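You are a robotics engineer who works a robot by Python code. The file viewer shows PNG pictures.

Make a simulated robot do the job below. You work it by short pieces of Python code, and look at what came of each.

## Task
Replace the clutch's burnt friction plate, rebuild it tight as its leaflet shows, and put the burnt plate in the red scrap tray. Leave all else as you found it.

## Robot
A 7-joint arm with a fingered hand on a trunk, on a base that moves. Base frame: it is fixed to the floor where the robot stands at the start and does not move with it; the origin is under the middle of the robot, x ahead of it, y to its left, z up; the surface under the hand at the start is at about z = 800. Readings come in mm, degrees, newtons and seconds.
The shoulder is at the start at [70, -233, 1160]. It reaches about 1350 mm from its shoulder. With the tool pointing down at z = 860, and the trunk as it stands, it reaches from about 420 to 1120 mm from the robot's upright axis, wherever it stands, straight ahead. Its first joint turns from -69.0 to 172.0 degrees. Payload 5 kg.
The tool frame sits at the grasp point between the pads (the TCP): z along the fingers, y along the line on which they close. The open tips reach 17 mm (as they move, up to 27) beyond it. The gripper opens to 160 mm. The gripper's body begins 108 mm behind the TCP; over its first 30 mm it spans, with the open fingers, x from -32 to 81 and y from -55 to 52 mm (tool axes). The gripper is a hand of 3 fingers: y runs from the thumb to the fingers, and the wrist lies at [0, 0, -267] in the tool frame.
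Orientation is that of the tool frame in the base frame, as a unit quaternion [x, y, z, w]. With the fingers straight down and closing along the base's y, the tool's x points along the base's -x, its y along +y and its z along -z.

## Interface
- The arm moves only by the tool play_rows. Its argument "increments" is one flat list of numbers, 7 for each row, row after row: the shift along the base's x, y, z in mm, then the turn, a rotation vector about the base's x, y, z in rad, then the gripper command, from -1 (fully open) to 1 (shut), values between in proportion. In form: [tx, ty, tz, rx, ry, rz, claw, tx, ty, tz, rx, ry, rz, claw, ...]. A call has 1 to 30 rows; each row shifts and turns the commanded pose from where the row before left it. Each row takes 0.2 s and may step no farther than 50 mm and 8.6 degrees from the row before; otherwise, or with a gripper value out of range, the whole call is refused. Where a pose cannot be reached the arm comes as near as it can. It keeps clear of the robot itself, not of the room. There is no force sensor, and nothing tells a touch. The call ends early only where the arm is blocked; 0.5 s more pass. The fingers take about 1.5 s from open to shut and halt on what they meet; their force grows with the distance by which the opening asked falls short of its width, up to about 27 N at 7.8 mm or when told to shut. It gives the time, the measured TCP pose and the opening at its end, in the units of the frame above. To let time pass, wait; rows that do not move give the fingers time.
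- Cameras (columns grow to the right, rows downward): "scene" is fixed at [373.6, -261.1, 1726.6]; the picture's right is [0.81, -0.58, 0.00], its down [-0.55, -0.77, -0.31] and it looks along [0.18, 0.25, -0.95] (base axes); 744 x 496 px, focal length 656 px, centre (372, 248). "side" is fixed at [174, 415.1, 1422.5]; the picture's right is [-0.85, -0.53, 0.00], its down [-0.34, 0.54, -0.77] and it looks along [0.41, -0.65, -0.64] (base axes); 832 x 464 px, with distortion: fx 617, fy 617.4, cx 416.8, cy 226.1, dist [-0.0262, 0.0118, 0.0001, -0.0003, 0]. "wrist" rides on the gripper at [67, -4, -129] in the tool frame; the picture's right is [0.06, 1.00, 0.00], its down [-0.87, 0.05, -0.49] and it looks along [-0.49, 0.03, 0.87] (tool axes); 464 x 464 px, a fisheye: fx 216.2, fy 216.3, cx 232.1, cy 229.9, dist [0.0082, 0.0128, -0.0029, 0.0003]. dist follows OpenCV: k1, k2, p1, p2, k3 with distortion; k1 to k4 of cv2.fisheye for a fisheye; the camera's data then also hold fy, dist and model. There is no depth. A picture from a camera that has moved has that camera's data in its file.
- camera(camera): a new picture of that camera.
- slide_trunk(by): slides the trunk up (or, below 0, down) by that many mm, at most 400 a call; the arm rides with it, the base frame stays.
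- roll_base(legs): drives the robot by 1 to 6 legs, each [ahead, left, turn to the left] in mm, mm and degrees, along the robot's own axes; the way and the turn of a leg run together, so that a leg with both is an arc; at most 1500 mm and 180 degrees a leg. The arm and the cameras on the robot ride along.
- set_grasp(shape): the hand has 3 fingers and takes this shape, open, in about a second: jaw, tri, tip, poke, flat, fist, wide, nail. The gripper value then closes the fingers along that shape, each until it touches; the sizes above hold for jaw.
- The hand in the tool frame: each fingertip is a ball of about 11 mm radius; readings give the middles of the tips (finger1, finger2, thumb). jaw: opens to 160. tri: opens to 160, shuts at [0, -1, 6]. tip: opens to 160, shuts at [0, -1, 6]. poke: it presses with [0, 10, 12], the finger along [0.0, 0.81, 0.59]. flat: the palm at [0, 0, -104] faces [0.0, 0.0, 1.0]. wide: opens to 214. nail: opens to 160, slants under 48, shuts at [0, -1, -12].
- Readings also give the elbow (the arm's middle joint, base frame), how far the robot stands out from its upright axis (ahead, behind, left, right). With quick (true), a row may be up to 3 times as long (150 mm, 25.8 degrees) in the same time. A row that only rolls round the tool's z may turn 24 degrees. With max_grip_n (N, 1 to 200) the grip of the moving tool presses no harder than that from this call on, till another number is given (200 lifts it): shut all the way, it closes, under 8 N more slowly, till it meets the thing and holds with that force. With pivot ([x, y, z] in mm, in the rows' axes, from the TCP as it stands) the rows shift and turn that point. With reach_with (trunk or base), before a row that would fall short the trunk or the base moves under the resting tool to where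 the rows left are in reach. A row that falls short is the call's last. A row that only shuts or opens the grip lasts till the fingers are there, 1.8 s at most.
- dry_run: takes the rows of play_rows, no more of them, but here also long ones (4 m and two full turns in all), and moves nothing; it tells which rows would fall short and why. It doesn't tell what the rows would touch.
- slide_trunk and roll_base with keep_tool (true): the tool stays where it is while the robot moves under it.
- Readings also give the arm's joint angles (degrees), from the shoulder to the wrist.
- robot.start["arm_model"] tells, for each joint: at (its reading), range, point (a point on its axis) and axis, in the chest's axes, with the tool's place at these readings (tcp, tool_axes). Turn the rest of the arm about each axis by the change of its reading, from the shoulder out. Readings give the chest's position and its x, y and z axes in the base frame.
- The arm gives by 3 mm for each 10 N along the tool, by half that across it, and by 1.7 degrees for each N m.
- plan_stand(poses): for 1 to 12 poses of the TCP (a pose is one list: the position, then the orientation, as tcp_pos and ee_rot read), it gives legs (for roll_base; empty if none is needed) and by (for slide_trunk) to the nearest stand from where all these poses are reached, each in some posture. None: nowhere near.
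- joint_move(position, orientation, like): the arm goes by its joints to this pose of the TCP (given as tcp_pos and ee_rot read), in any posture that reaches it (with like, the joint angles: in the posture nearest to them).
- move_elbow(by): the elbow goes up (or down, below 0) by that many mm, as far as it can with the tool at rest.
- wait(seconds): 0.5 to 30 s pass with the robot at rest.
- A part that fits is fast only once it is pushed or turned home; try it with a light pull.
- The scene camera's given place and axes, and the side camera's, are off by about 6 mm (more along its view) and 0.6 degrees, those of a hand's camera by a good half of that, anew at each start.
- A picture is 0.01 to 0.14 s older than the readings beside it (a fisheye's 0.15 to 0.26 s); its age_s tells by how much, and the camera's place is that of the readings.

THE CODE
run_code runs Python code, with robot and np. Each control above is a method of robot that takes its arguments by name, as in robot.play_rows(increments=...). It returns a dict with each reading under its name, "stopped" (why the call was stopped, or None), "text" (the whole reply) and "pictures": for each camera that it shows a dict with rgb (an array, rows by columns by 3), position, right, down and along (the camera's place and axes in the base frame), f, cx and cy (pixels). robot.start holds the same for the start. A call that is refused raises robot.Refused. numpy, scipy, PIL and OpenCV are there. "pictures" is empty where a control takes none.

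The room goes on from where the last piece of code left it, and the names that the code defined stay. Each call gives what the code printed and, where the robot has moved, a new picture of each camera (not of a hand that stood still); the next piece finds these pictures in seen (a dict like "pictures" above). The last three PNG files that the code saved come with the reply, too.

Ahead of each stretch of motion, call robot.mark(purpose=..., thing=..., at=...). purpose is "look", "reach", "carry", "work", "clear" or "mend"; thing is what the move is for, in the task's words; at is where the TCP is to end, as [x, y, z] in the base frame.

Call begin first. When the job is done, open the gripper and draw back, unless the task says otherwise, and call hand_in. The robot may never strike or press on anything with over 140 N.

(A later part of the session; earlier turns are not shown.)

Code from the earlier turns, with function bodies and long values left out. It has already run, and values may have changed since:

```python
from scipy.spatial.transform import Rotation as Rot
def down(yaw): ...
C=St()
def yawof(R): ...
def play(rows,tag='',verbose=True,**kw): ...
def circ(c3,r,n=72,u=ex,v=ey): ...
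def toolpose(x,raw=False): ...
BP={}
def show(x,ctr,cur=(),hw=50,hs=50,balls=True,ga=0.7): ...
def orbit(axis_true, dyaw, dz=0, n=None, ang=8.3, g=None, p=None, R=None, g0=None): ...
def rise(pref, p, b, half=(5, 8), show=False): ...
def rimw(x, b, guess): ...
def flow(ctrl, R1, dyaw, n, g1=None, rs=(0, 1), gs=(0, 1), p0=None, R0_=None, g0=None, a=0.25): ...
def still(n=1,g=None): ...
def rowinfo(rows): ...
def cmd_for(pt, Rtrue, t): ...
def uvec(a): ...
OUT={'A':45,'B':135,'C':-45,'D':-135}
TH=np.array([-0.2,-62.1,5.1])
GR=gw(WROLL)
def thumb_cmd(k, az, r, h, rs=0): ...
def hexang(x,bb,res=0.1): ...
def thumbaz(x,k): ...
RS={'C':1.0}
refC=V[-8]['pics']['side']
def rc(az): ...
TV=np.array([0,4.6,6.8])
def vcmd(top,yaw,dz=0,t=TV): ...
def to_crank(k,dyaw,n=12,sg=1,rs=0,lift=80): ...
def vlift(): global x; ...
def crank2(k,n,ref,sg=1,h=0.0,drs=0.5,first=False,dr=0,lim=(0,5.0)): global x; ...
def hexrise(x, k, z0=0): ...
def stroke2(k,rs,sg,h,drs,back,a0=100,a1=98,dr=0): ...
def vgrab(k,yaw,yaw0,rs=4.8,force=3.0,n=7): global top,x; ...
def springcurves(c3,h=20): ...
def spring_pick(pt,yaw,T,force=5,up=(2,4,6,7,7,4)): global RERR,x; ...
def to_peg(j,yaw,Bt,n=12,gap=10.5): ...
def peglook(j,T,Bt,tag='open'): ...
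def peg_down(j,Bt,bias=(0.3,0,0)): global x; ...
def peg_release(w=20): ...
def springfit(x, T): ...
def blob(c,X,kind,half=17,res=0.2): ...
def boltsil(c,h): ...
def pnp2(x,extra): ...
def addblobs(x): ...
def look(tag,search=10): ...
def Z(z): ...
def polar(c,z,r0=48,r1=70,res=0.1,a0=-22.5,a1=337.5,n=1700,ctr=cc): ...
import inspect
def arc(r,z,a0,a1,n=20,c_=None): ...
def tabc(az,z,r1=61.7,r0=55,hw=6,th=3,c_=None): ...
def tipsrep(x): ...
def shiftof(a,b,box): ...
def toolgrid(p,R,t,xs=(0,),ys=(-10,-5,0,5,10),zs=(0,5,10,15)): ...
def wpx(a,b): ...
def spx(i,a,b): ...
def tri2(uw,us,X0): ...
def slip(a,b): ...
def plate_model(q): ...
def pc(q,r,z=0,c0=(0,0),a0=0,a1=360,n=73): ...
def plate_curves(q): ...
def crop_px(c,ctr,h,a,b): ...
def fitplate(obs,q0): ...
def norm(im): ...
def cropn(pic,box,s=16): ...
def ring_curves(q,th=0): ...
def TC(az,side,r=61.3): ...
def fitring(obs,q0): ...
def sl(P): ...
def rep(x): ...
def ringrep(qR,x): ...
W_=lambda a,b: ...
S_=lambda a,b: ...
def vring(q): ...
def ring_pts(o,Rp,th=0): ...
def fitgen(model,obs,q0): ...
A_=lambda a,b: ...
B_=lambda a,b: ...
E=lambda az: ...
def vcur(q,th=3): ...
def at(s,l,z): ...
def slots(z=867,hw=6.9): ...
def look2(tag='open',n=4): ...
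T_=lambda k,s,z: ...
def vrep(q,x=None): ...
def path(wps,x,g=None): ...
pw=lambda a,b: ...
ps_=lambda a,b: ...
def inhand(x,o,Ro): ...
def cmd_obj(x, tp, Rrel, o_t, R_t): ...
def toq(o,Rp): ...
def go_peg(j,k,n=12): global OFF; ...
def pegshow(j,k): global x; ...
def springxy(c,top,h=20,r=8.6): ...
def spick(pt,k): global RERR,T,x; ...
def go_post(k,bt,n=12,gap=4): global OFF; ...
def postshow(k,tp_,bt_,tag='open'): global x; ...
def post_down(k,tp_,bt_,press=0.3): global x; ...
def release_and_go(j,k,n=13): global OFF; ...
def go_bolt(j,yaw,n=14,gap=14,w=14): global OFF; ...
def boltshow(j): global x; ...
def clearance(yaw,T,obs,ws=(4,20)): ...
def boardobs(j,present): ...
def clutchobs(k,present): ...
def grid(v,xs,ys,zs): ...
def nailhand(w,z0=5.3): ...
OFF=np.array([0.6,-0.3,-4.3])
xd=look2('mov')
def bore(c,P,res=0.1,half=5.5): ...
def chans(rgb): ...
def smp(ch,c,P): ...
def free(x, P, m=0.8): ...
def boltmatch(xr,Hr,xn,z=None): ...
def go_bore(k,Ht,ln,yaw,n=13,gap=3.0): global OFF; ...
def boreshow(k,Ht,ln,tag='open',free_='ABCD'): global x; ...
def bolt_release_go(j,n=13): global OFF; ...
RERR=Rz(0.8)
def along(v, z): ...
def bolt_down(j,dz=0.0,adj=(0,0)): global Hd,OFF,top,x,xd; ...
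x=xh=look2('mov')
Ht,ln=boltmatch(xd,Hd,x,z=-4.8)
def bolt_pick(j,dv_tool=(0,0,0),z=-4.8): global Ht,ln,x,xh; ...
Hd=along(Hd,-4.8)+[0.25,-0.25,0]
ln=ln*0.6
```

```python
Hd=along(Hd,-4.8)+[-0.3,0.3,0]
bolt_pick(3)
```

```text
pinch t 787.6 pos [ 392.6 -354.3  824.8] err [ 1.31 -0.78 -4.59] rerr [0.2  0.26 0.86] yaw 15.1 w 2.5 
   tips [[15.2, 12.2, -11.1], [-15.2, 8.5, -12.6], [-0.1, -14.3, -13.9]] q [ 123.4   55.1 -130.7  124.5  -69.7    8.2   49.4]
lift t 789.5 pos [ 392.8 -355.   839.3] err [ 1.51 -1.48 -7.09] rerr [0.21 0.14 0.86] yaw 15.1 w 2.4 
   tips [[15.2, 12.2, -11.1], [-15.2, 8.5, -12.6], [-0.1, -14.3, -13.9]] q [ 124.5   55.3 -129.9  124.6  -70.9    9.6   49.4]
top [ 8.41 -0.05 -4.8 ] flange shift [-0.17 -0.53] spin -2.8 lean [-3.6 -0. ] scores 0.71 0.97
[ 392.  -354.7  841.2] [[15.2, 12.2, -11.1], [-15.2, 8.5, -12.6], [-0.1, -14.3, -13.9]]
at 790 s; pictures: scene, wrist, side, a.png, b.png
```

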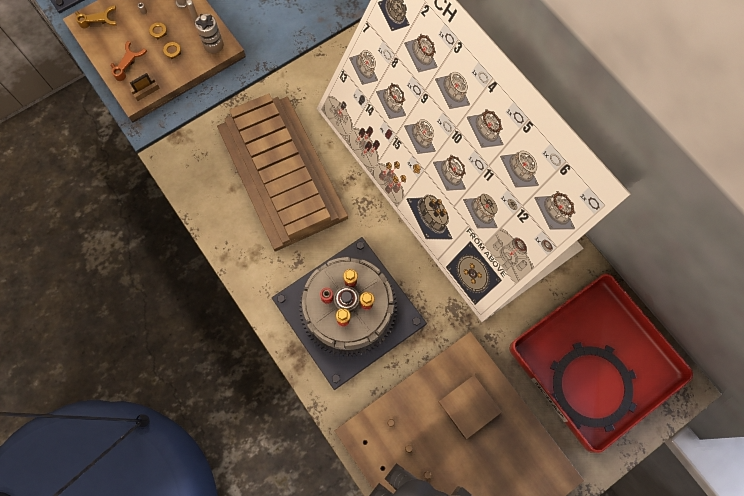

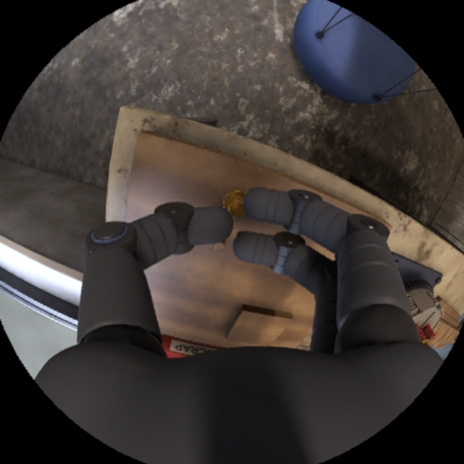

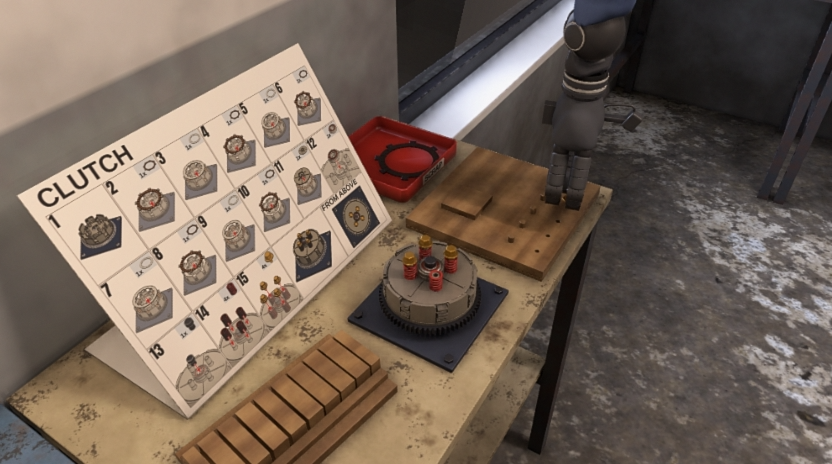

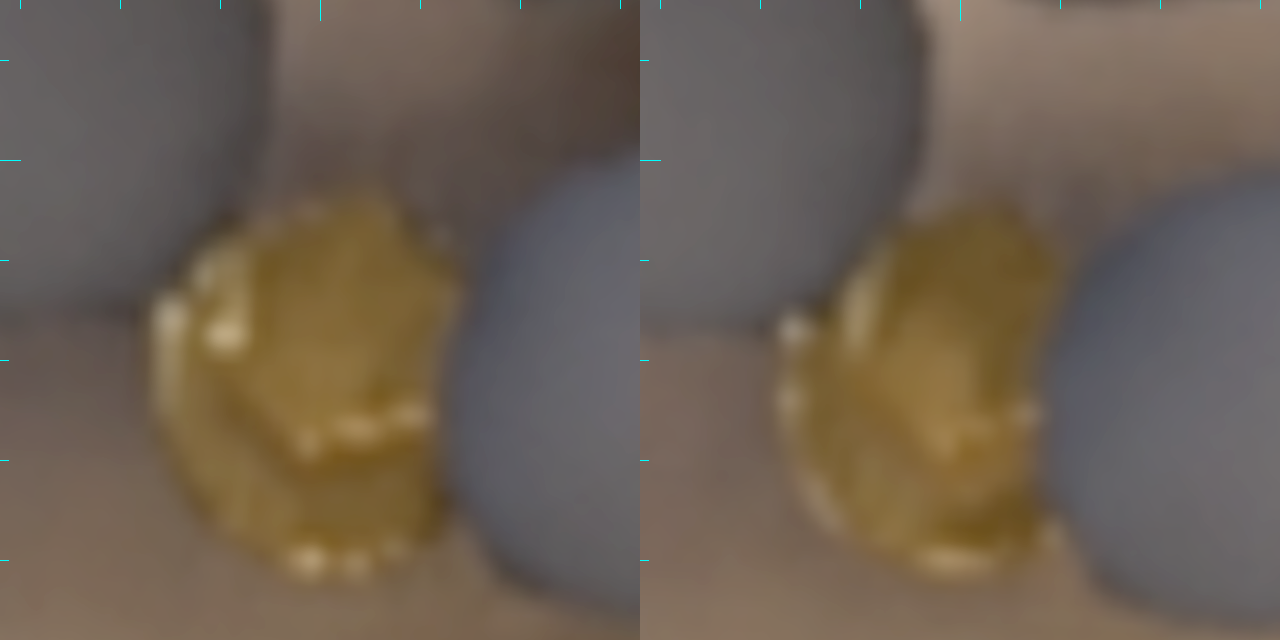

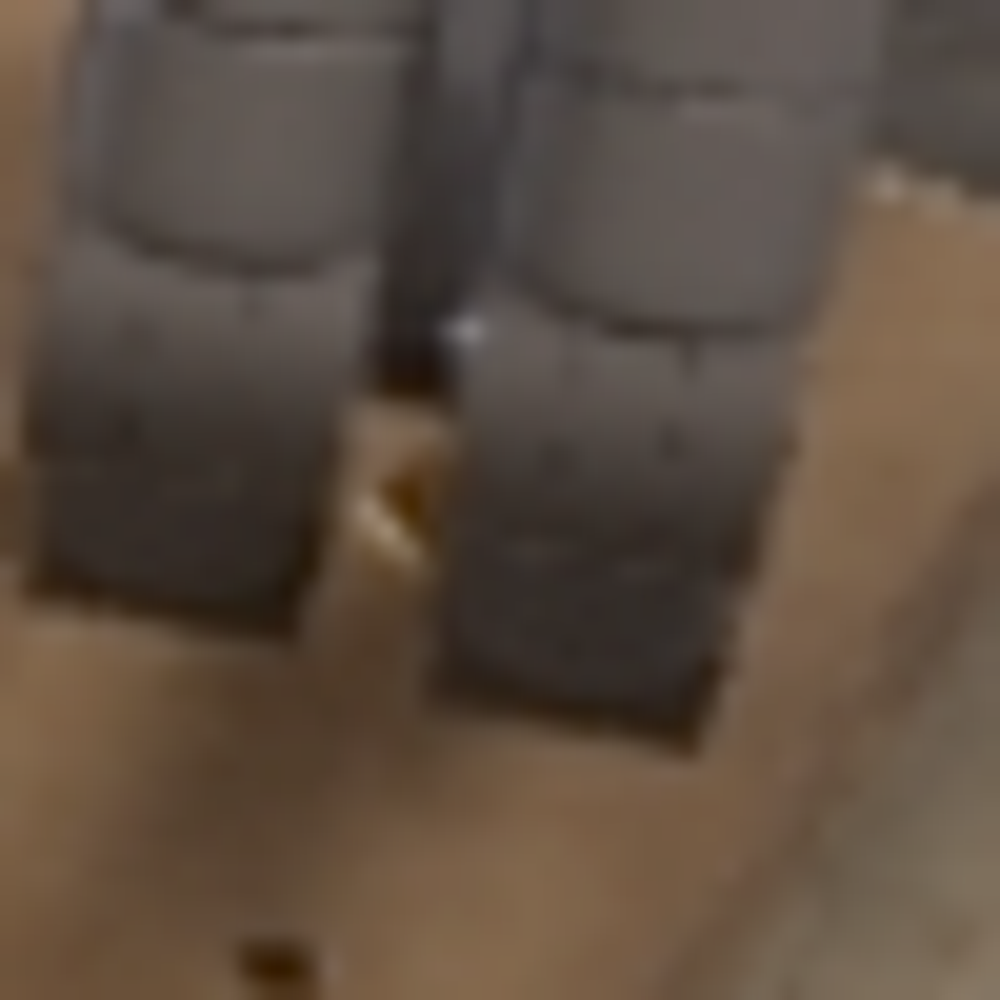

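```python
for yw in (-84,-80,-76,-70,-60,-45,-30,-15,0,15): print(yw,round(clearance(yw,(8.2,0),clutchobs('B','ACD'),ws=(4,15)),1),end='; ')
ln=ln*0.5; Ht=np.array([8.2,0.05,-4.8])
rows=go_bore('B',Ht,ln,-78,17)
Rs_=C.R.copy(); pp=C.p.copy(); out=[]
for r_ in rows:
    pp=pp+r_[:3]; Rs_=Rot.from_rotvec(r_[3:6]).as_matrix()@Rs_; out.append(pp+OFF+RERR@Rs_@(Ht+[0,0,20]))
print(np.round(out).tolist())
```

```text
-84 3.0; -80 4.2; -76 4.1; -70 2.1; -60 -0.1; -45 -1.7; -30 -1.8; -15 0.2; 0 1.6; 15 6.2; 19 rows, max step 30.0 mm, 8.0 deg
[[283.0, 830.0], [281.0, 837.0], [274.0, 848.0], [261.0, 859.0], [242.0, 871.0], [216.0, 882.0], [188.0, 891.0], [159.0, 898.0], [130.0, 903.0], [101.0, 907.0], [72.0, 910.0], [46.0, 910.0], [28.0, 908.0], [22.0, 905.0], [25.0, 899.0], [26.0, 892.0], [27.0, 890.0], [27.0, 890.0], [27.0, 890.0]]
[[385.0, -356.0, 829.0], [385.0, -354.0, 837.0], [387.0, -347.0, 847.0], [389.0, -333.0, 859.0], [393.0, -313.0, 871.0], [398.0, -287.0, 882.0], [404.0, -258.0, 891.0], [411.0, -228.0, 898.0], [417.0, -198.0, 903.0], [424.0, -168.0, 907.0], [431.0, -138.0, 910.0], [438.0, -110.0, 910.0], [444.0, -87.0, 908.0], [448.0, -70.0, 905.0], [451.0, -59.0, 899.0], [452.0, -56.0, 892.0], [452.0, -55.0, 890.0], [452.0, -55.0, 890.0], [452.0, -55.0, 890.0]]
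at 790 s; pictures: none, as the robot has not moved
```

```python
play(rows,'to B'); tip=boreshow('B',Ht,ln,'open','')
```

```text
to B t 793.4 pos [452.6 -62.  904.3] err [ 0.78  0.86 -4.65] rerr [ 0.28 -0.22  0.65] yaw -78.1 w 2.4 
   tips [[15.2, 12.2, -11.1], [-15.2, 8.5, -12.6], [-0.1, -14.3, -13.9]] q [ 116.7   28.1 -112.   115.1  -70.1   17.6  164.2]
tcp [454.  -62.5 904. ] OFF [ 2.2  0.4 -4.9] pos [ 0.8  0.9 -4.6] tip-bore [0.55 1.4  2.3 ] axis [0.1 0.4] 37 {}
at 793 s; pictures: scene, wrist, side, b.png, a.png
```

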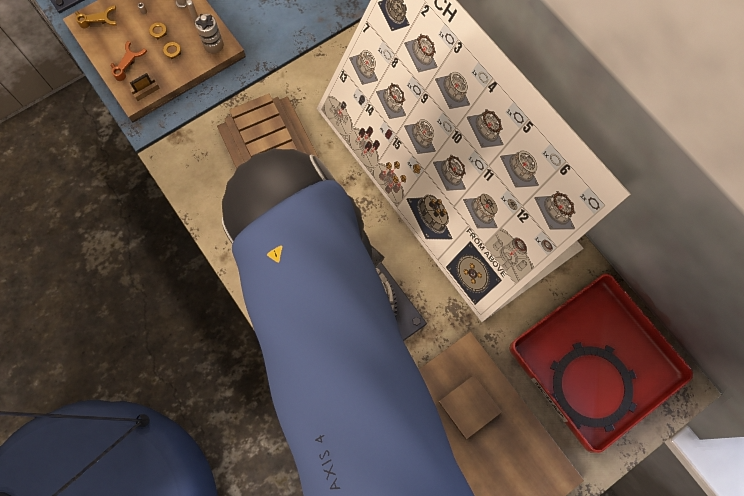

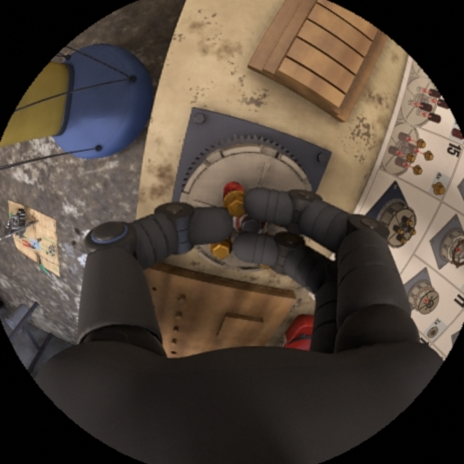

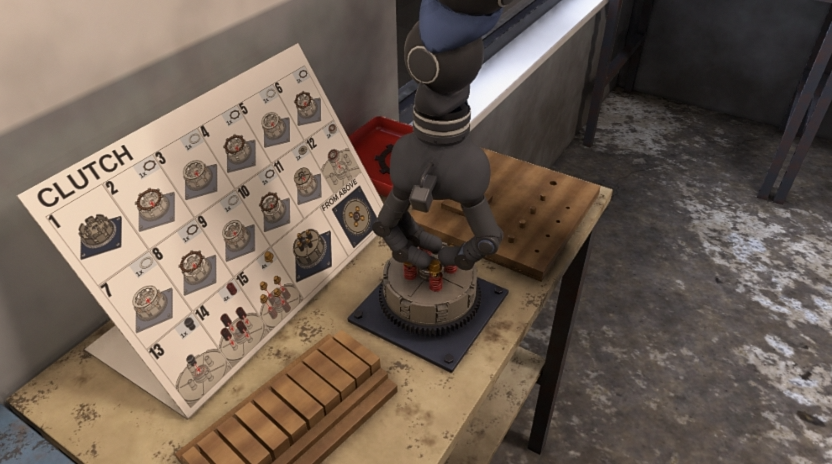

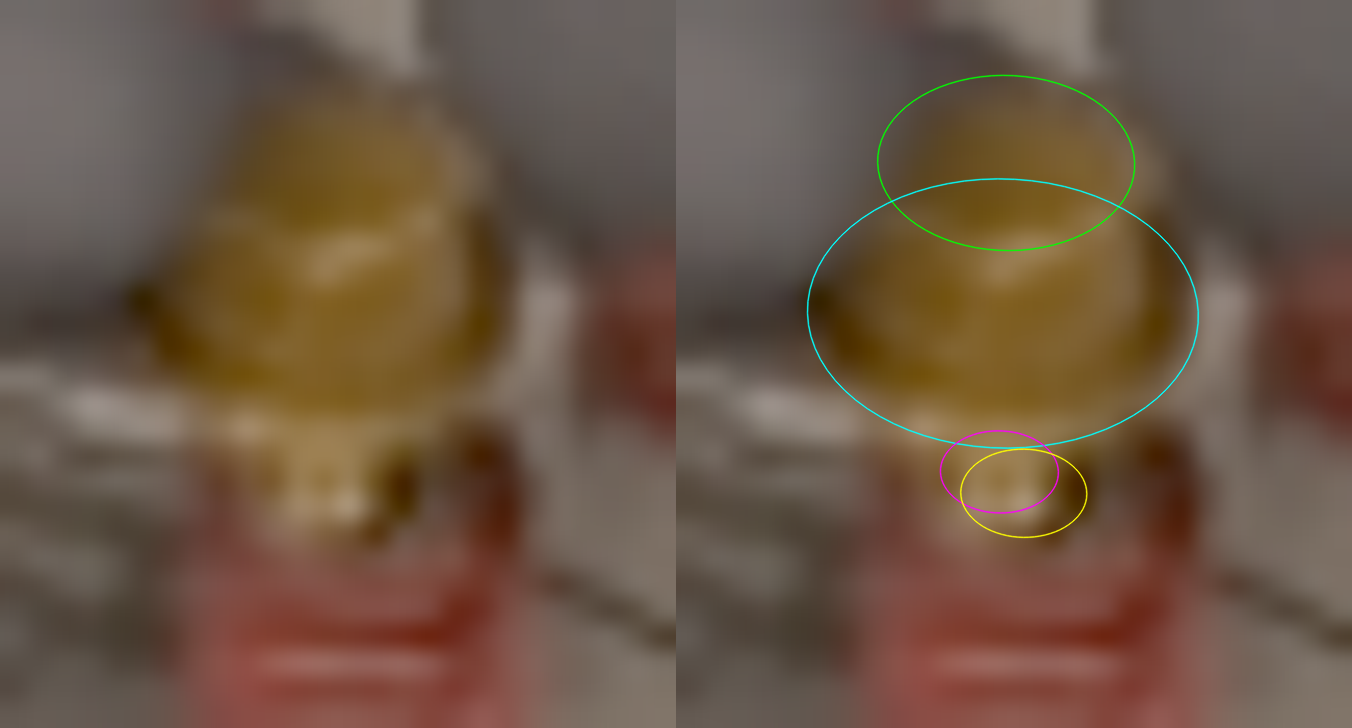

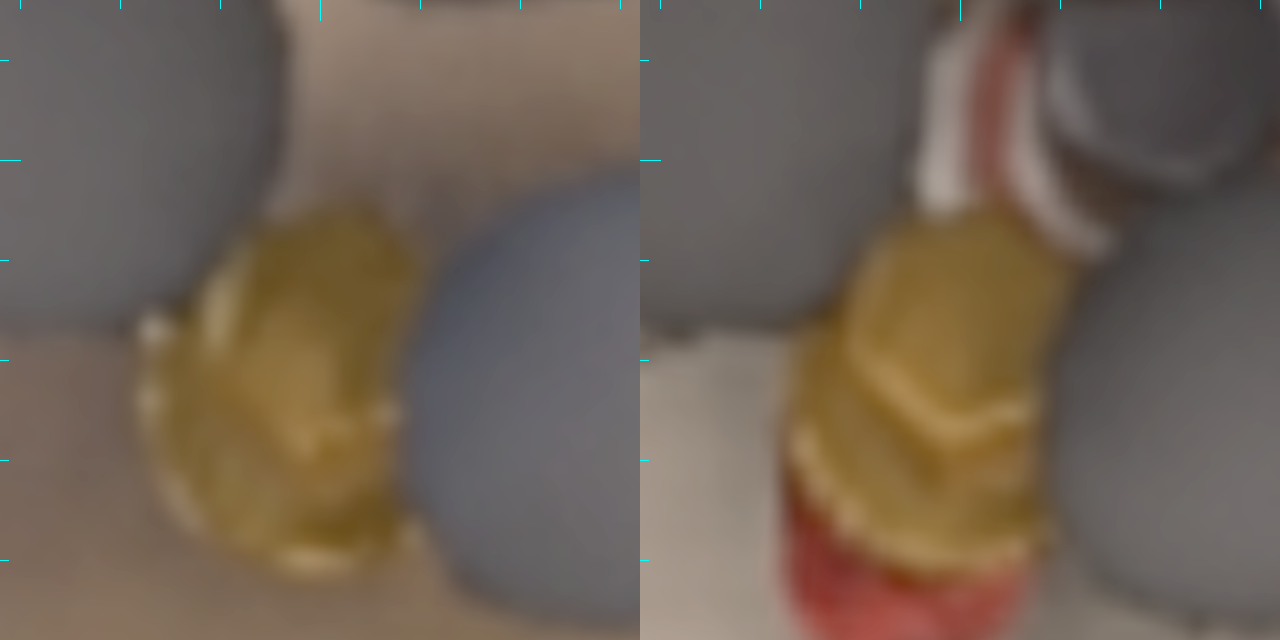

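```python
robot.mark(purpose='carry',thing='clutch bolt',at=[453.1,-64.0,897.5])
play([[-0.8,-1.5,-0.1,0,0,0,C.g],[0,0,-0.7,0,0,0,C.g],[0,0,-1.2,0,0,0,C.g],[0,0,-1.3,0,0,0,C.g]]+still(2),'in'); tip=boreshow('B',Ht,ln,'open','')
```

```text
in t 794.7 pos [452.3 -64.6 900.3] err [ 1.28 -0.24 -5.35] rerr [ 0.28 -0.22  0.65] yaw -78.1 w 2.4 
   tips [[15.2, 12.2, -11.1], [-15.2, 8.5, -12.6], [-0.1, -14.3, -13.9]] q [ 116.5   28.3 -112.1  115.3  -70.1   17.3  164.1]
tcp [453.2 -64.1 900.9] OFF [ 2.2  0.3 -4.8] pos [ 1.3 -0.2 -5.3] tip-bore [-0.26 -0.19 -0.82] axis [0.1 0.4] 34 {}
at 795 s; pictures: scene, wrist, side, b.png, a.png
```

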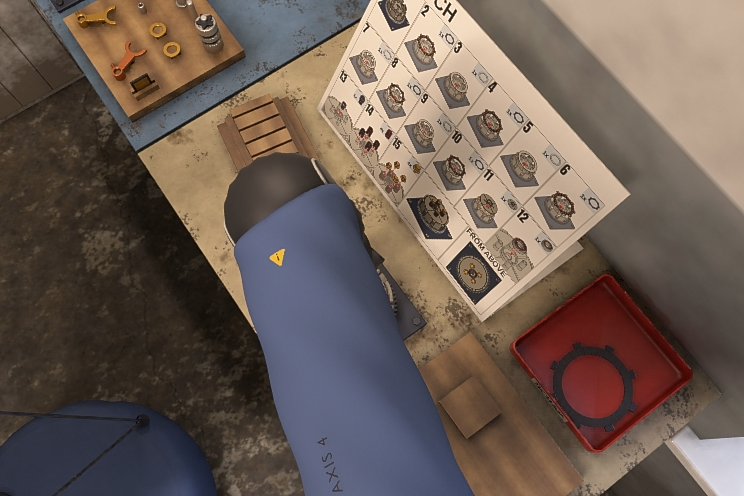

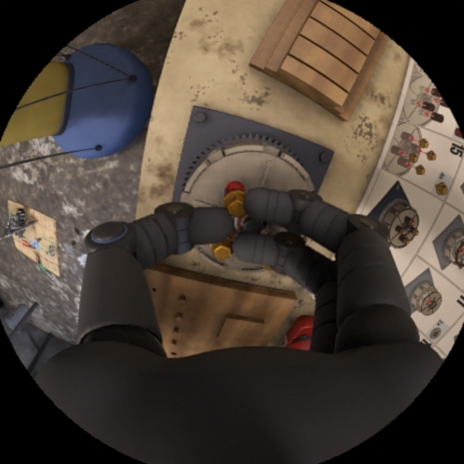

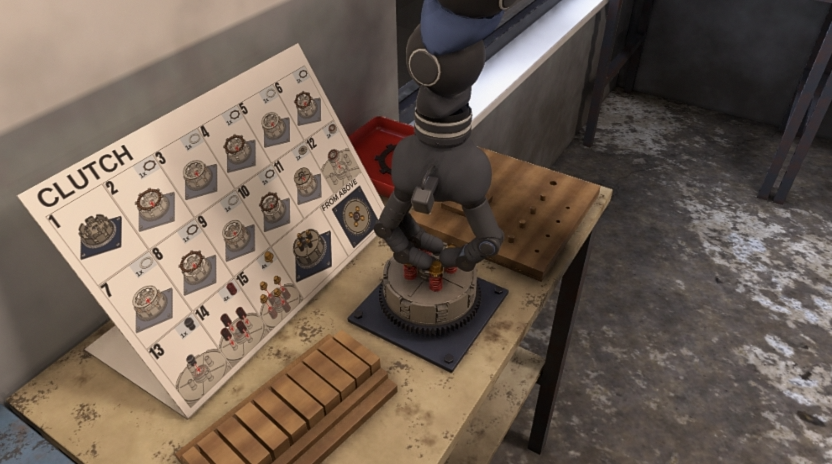

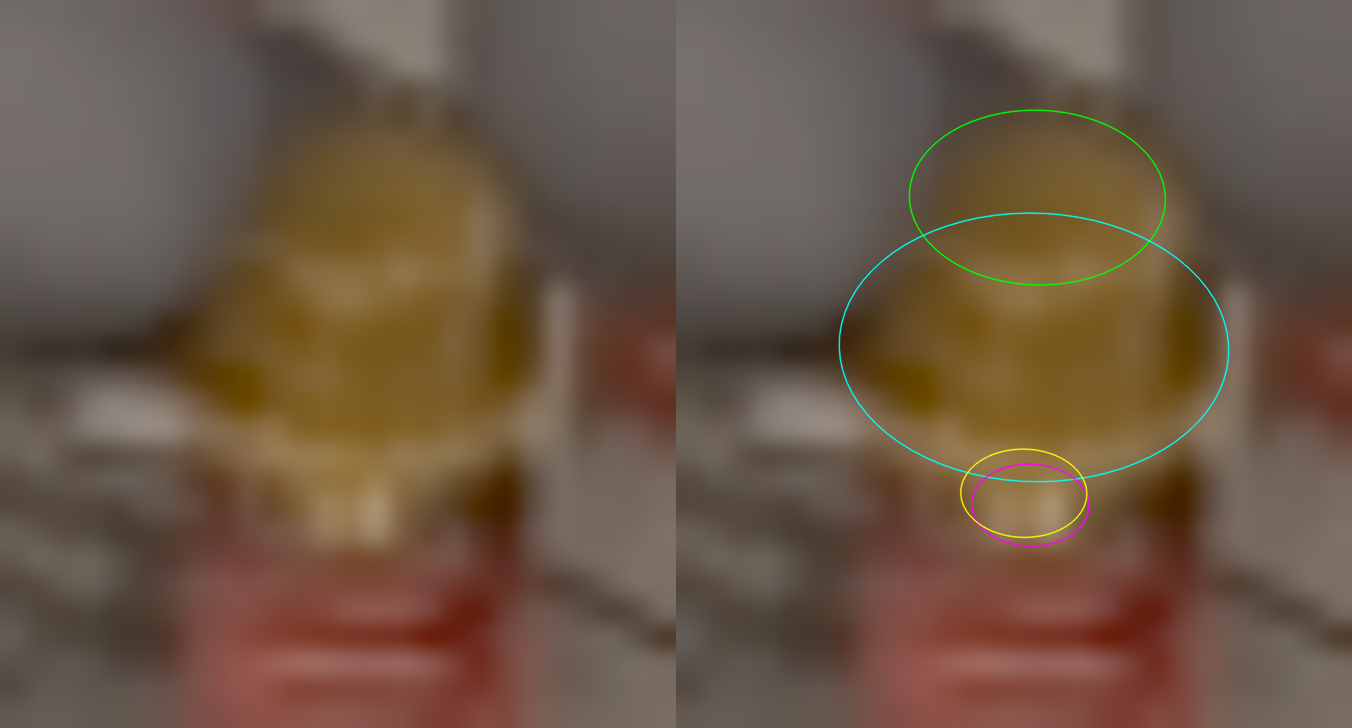

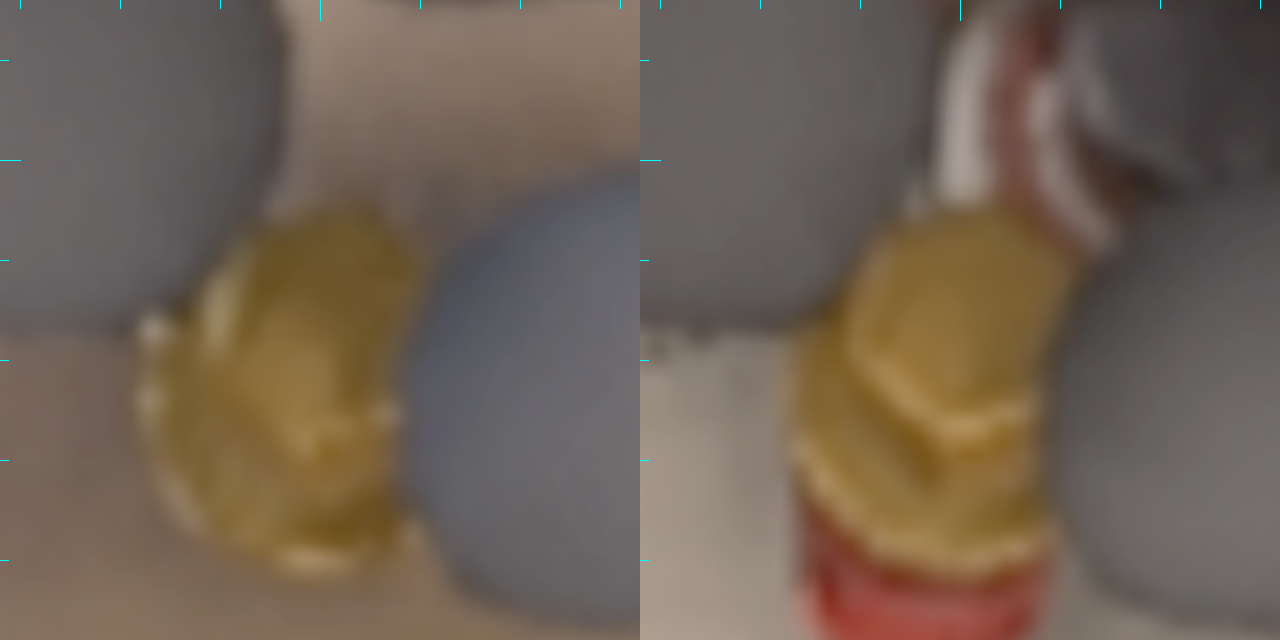

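```python
play([[0,0,-1.0,0,0,0,C.g],[0,0,-1.3,0,0,0,C.g],[0,0,-1.3,0,0,0,C.g],[0,0,-0.9,0,0,0,C.g]]+still(2),'in'); tip=boreshow('B',Ht,ln,'open','')
print('rise B',rise(refC,x['pics']['side'],BP['B']))
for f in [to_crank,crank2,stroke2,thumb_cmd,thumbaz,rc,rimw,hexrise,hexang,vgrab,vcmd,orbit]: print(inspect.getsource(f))
print(GR,TH,TV,RS,OUT)
```

```text
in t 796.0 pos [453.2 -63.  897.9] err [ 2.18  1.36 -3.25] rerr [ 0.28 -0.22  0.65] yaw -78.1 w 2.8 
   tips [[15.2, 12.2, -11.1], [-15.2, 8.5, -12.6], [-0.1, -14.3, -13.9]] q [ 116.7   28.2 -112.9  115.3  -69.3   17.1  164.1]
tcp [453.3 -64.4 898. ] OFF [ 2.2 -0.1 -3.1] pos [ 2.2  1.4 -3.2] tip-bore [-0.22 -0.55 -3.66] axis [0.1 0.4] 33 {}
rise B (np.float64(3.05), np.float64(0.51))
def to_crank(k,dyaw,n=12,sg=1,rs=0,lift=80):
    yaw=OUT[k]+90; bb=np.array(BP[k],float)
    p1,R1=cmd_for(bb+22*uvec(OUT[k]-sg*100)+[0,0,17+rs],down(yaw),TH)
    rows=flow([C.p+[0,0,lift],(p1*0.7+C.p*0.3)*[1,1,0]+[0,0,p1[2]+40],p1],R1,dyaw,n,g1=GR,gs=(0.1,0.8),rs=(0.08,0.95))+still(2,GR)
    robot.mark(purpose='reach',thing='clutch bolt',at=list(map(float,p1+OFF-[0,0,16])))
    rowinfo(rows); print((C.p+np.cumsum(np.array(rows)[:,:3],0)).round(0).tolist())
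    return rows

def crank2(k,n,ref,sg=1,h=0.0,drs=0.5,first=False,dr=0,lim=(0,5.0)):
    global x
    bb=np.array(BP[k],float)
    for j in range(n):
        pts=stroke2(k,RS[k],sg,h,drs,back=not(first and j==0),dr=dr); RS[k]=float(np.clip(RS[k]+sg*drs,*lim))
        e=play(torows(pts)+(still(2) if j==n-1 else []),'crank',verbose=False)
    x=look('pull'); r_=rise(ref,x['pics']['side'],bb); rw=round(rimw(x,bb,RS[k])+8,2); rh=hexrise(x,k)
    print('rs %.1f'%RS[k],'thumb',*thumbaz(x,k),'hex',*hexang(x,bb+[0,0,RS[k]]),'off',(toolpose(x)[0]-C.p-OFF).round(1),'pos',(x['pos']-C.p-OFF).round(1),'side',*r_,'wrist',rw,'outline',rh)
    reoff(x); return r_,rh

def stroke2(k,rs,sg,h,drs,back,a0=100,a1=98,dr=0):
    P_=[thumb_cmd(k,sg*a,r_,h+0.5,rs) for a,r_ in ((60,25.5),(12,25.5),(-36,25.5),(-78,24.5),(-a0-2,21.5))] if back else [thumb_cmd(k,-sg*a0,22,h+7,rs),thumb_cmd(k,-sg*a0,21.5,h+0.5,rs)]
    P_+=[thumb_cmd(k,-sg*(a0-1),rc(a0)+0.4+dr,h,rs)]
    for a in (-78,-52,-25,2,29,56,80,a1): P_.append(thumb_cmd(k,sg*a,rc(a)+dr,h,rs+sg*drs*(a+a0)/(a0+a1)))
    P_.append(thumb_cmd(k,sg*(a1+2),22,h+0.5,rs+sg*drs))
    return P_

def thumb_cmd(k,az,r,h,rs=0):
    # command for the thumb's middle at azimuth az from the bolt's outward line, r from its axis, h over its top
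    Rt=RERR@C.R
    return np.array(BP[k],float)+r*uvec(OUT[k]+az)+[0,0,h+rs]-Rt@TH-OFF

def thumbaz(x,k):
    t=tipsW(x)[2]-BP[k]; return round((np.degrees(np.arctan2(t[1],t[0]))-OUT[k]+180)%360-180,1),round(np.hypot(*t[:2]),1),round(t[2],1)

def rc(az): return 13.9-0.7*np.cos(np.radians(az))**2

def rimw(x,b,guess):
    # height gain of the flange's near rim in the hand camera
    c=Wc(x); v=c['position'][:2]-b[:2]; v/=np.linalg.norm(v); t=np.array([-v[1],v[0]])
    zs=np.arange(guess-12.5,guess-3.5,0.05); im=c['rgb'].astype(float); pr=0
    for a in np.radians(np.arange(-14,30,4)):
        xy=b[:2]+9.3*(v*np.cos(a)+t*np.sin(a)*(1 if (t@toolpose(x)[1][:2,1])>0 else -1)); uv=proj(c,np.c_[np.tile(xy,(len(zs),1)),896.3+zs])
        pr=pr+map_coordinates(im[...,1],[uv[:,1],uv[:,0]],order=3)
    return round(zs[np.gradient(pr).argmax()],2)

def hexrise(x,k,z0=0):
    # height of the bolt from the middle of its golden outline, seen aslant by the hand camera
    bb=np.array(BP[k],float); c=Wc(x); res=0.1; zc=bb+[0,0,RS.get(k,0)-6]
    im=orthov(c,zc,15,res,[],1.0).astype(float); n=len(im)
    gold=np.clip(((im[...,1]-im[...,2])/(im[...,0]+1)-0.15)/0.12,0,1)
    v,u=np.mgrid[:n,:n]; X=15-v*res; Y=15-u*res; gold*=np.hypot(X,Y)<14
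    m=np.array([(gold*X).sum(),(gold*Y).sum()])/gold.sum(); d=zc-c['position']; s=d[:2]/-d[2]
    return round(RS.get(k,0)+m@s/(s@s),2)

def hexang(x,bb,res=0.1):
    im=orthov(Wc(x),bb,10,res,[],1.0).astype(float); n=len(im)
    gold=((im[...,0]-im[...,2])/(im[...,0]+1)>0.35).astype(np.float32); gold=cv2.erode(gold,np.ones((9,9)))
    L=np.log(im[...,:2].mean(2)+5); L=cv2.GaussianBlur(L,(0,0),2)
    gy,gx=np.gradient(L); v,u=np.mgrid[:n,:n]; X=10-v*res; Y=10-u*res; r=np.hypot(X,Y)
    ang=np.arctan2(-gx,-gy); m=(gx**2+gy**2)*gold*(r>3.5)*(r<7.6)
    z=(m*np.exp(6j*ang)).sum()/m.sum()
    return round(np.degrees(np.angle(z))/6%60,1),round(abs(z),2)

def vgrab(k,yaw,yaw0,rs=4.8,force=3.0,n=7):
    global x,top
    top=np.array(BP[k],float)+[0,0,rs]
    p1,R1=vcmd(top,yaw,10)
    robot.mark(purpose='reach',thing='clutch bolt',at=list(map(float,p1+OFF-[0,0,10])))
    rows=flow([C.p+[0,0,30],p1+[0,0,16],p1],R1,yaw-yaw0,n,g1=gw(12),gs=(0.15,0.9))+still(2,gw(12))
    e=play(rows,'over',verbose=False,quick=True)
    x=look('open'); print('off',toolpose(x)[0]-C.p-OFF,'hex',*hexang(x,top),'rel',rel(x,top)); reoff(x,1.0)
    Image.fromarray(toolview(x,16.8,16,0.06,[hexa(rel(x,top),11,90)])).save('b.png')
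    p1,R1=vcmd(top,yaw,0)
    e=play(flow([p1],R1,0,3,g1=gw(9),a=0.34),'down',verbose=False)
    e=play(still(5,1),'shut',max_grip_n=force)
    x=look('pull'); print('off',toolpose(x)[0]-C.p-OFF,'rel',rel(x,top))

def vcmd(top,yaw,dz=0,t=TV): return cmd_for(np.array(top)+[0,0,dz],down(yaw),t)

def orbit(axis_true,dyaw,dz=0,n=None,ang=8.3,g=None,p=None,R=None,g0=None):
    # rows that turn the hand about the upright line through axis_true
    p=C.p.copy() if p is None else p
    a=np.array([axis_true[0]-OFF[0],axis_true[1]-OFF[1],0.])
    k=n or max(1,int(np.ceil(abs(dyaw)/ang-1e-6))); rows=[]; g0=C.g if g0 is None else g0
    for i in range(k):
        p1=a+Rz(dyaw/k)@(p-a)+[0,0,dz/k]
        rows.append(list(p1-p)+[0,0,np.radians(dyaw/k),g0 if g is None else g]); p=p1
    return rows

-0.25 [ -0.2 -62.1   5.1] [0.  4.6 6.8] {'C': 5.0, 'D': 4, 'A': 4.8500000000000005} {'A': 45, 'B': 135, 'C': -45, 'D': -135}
at 796 s; pictures: scene, wrist, side, b.png, a.png
```

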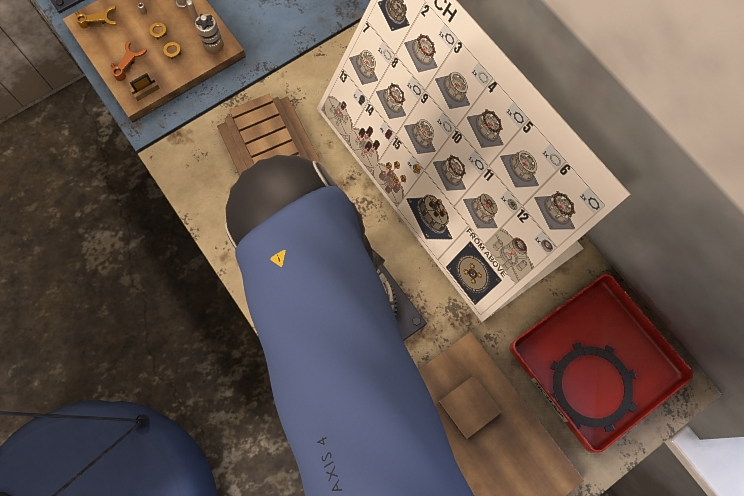

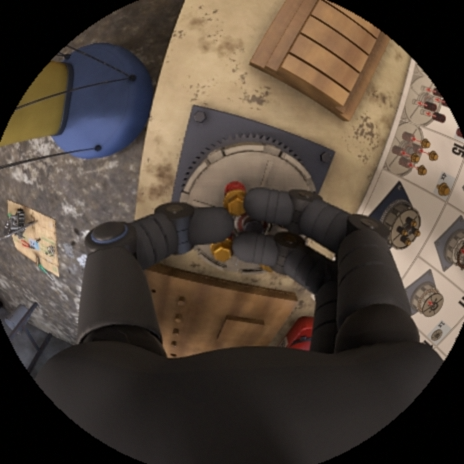

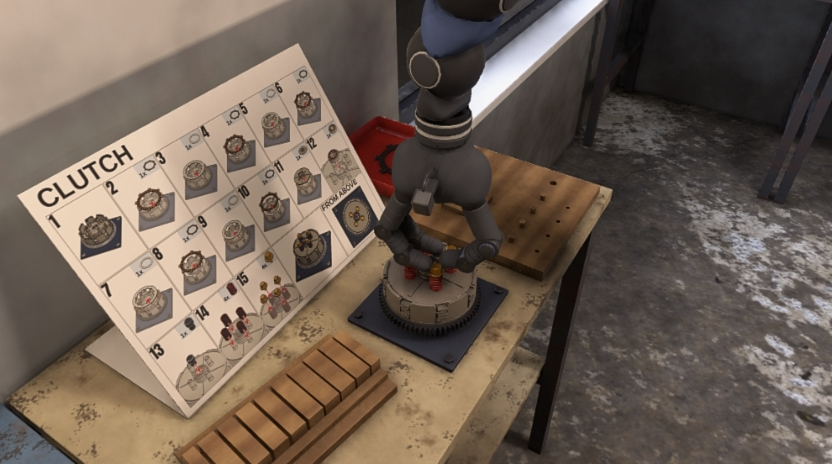

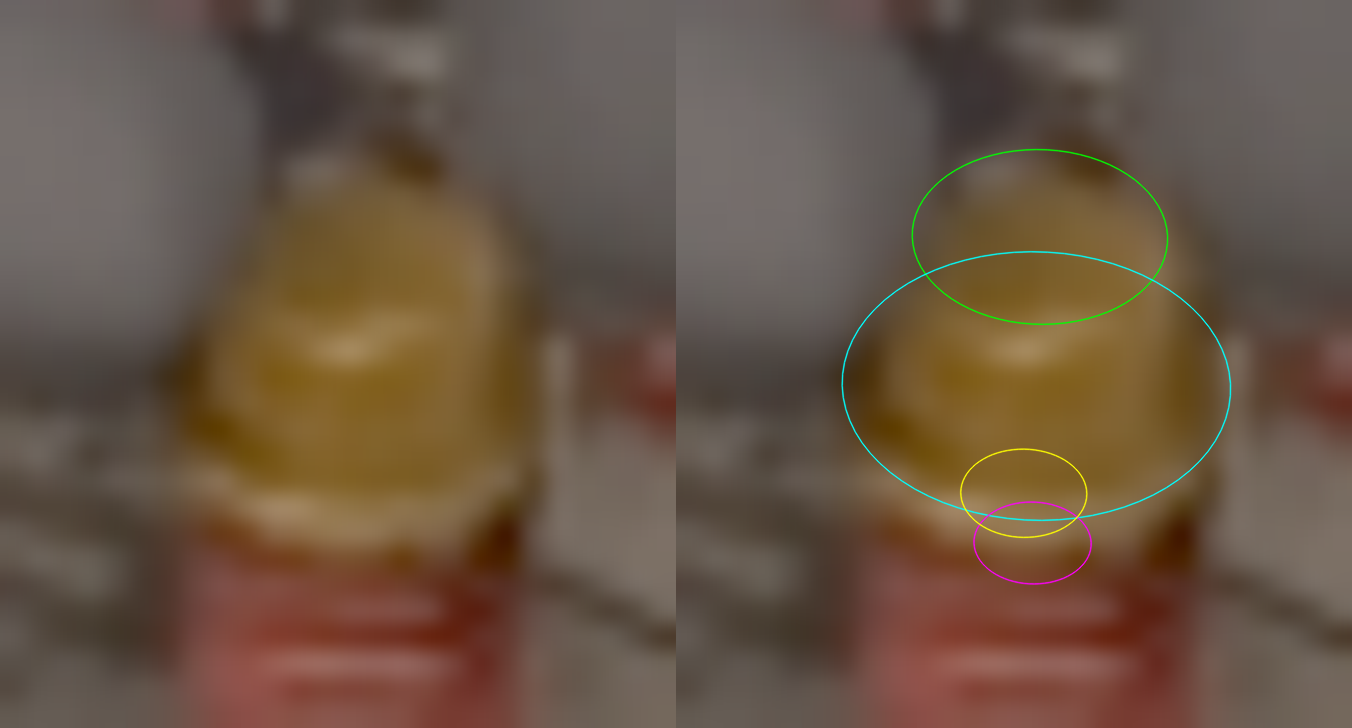

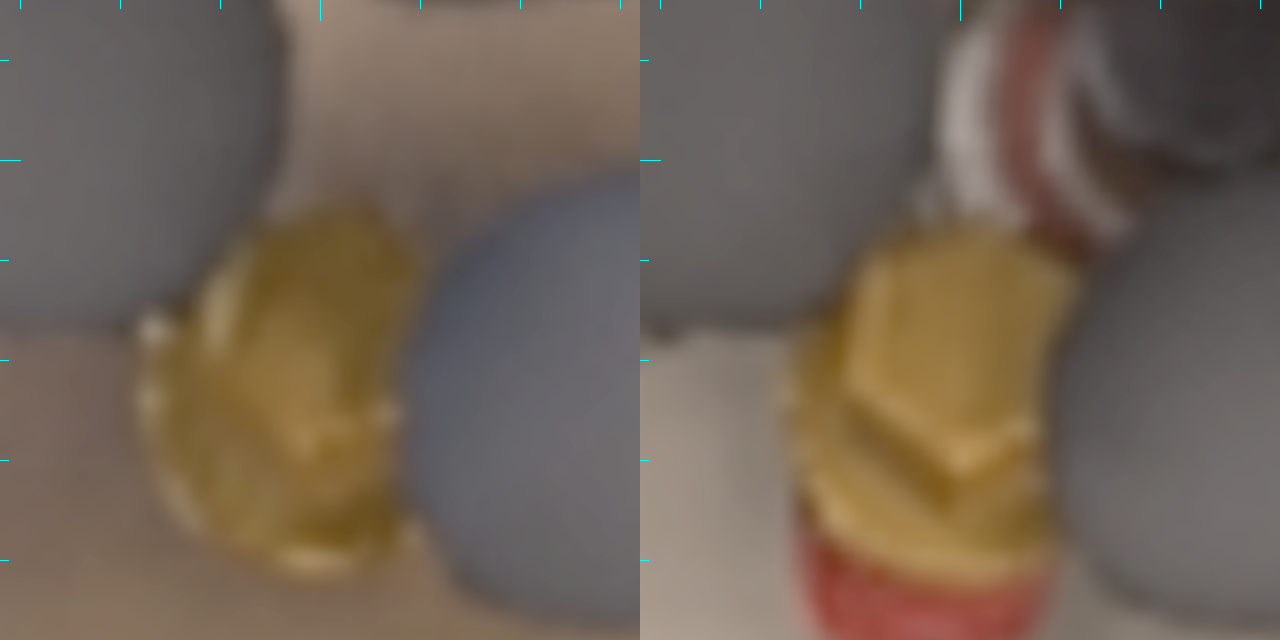

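```python
bolt_release_go(None)
RS.update(A=4.85,B=4.85,C=4.9,D=4.85); OFF=np.array([2.0,-0.3,-4.6])
k='D'; yaw=OUT[k]+90; bb=np.array(BP[k],float)
p1,R1=cmd_for(bb+22*uvec(OUT[k]+100)+[0,0,17+RS[k]],down(yaw),TH)
rows=flow([C.p+[0,0,40],p1+[0,0,22],p1],R1,yaw-yawof(RERR@C.R),9,g1=GR,gs=(0.2,0.8),rs=(0.1,0.95))+still(2,GR)
rowinfo(rows); print(np.c_[C.p+OFF+np.cumsum(np.array(rows)[:,:3],0),80*(1-np.array(rows)[:,6])].round(0).tolist())
```

```text
11 rows, max step 12.6 mm, 5.1 deg
[[453.0, -65.0, 914.0, 15.0], [455.0, -65.0, 922.0, 18.0], [462.0, -64.0, 933.0, 34.0], [473.0, -64.0, 939.0, 50.0], [485.0, -63.0, 940.0, 65.0], [498.0, -63.0, 939.0, 81.0], [509.0, -62.0, 933.0, 97.0], [513.0, -62.0, 926.0, 100.0], [513.0, -62.0, 923.0, 100.0], [513.0, -62.0, 923.0, 100.0], [513.0, -62.0, 923.0, 100.0]]
at 797 s; pictures: scene, wrist, side
```

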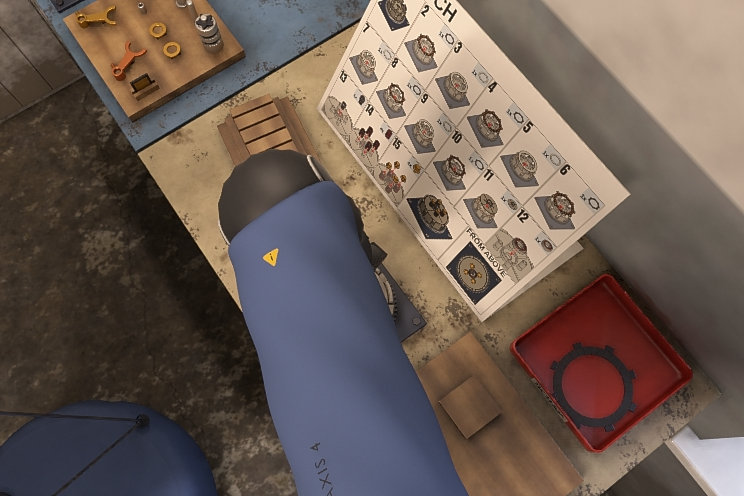

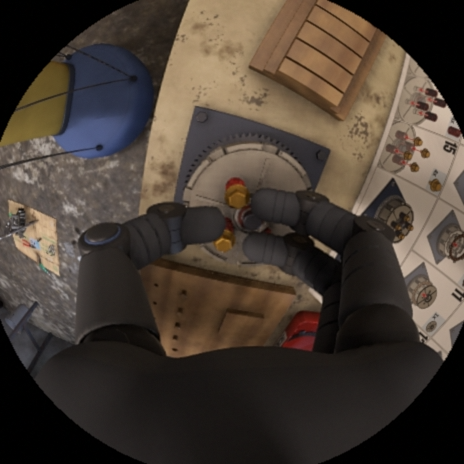

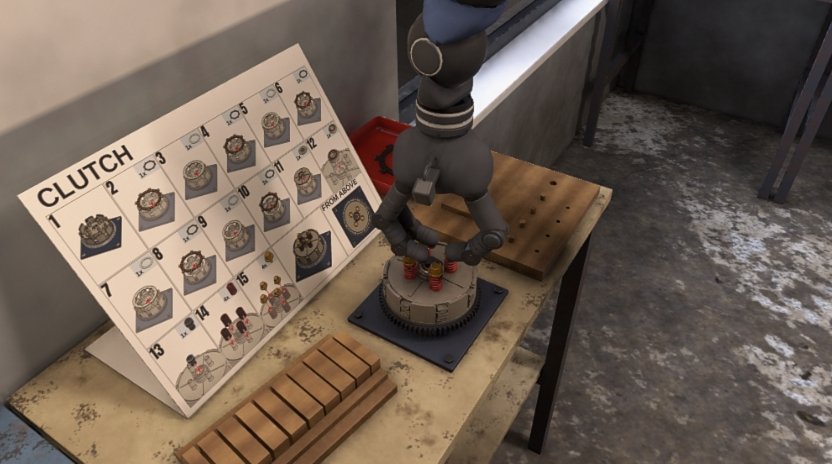

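```python
robot.mark(purpose='reach',thing='clutch bolt',at=list(map(float,p1+OFF-[0,0,16])))
play(rows,'to D')
x=look2('pull'); print(x['tips'].round(1).tolist(),TH,'off',(toolpose(x)[0]-C.p-OFF).round(1),thumbaz(x,'D'))
print([(k,rise(refC,x['pics']['side'],BP[k])) for k in 'ABCD'])
print([(k,hexang(x,BP[k]+[0,0,RS[k]]),hexrise(x,k)) for k in 'ABCD'])
show(x,BP['D']+[0,0,5],[circ(BP[k]+[0,0,RS[k]],6) for k in 'ABCD'],hw=50,hs=35)
```

```text
to D t 799.6 pos [513.1 -61.4 921. ] err [ 1.67  0.54 -6.69] rerr [0.   0.   0.88] yaw -44.9 w 98.6 
   tips [[15.0, 60.4, 7.0], [-14.7, 60.2, 6.1], [0.3, -61.8, 5.3]] q [ 119.4   23.9 -116.4  106.4  -69.5   21.5  125.3]
[[15.0, 60.4, 7.0], [-14.7, 60.2, 6.1], [0.3, -61.8, 5.3]] [ -0.2 -62.1   5.1] off [-0.2  0.4 -0.9] (np.float64(101.7), np.float64(21.1), np.float64(20.8))
[('A', (np.float64(4.7), np.float64(0.98))), ('B', (np.float64(4.45), np.float64(0.64))), ('C', (np.float64(4.7), np.float64(0.97))), ('D', (np.float64(4.6), np.float64(0.97)))]
[('A', (np.float64(26.9), np.float64(0.36)), np.float64(3.94)), ('B', (np.float64(21.4), np.float64(0.41)), np.float64(5.09)), ('C', (np.float64(23.1), np.float64(0.44)), np.float64(4.54)), ('D', (np.float64(23.9), np.float64(0.53)), np.float64(4.08))]
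at 800 s; pictures: scene, wrist, side, a.png, b.png
```

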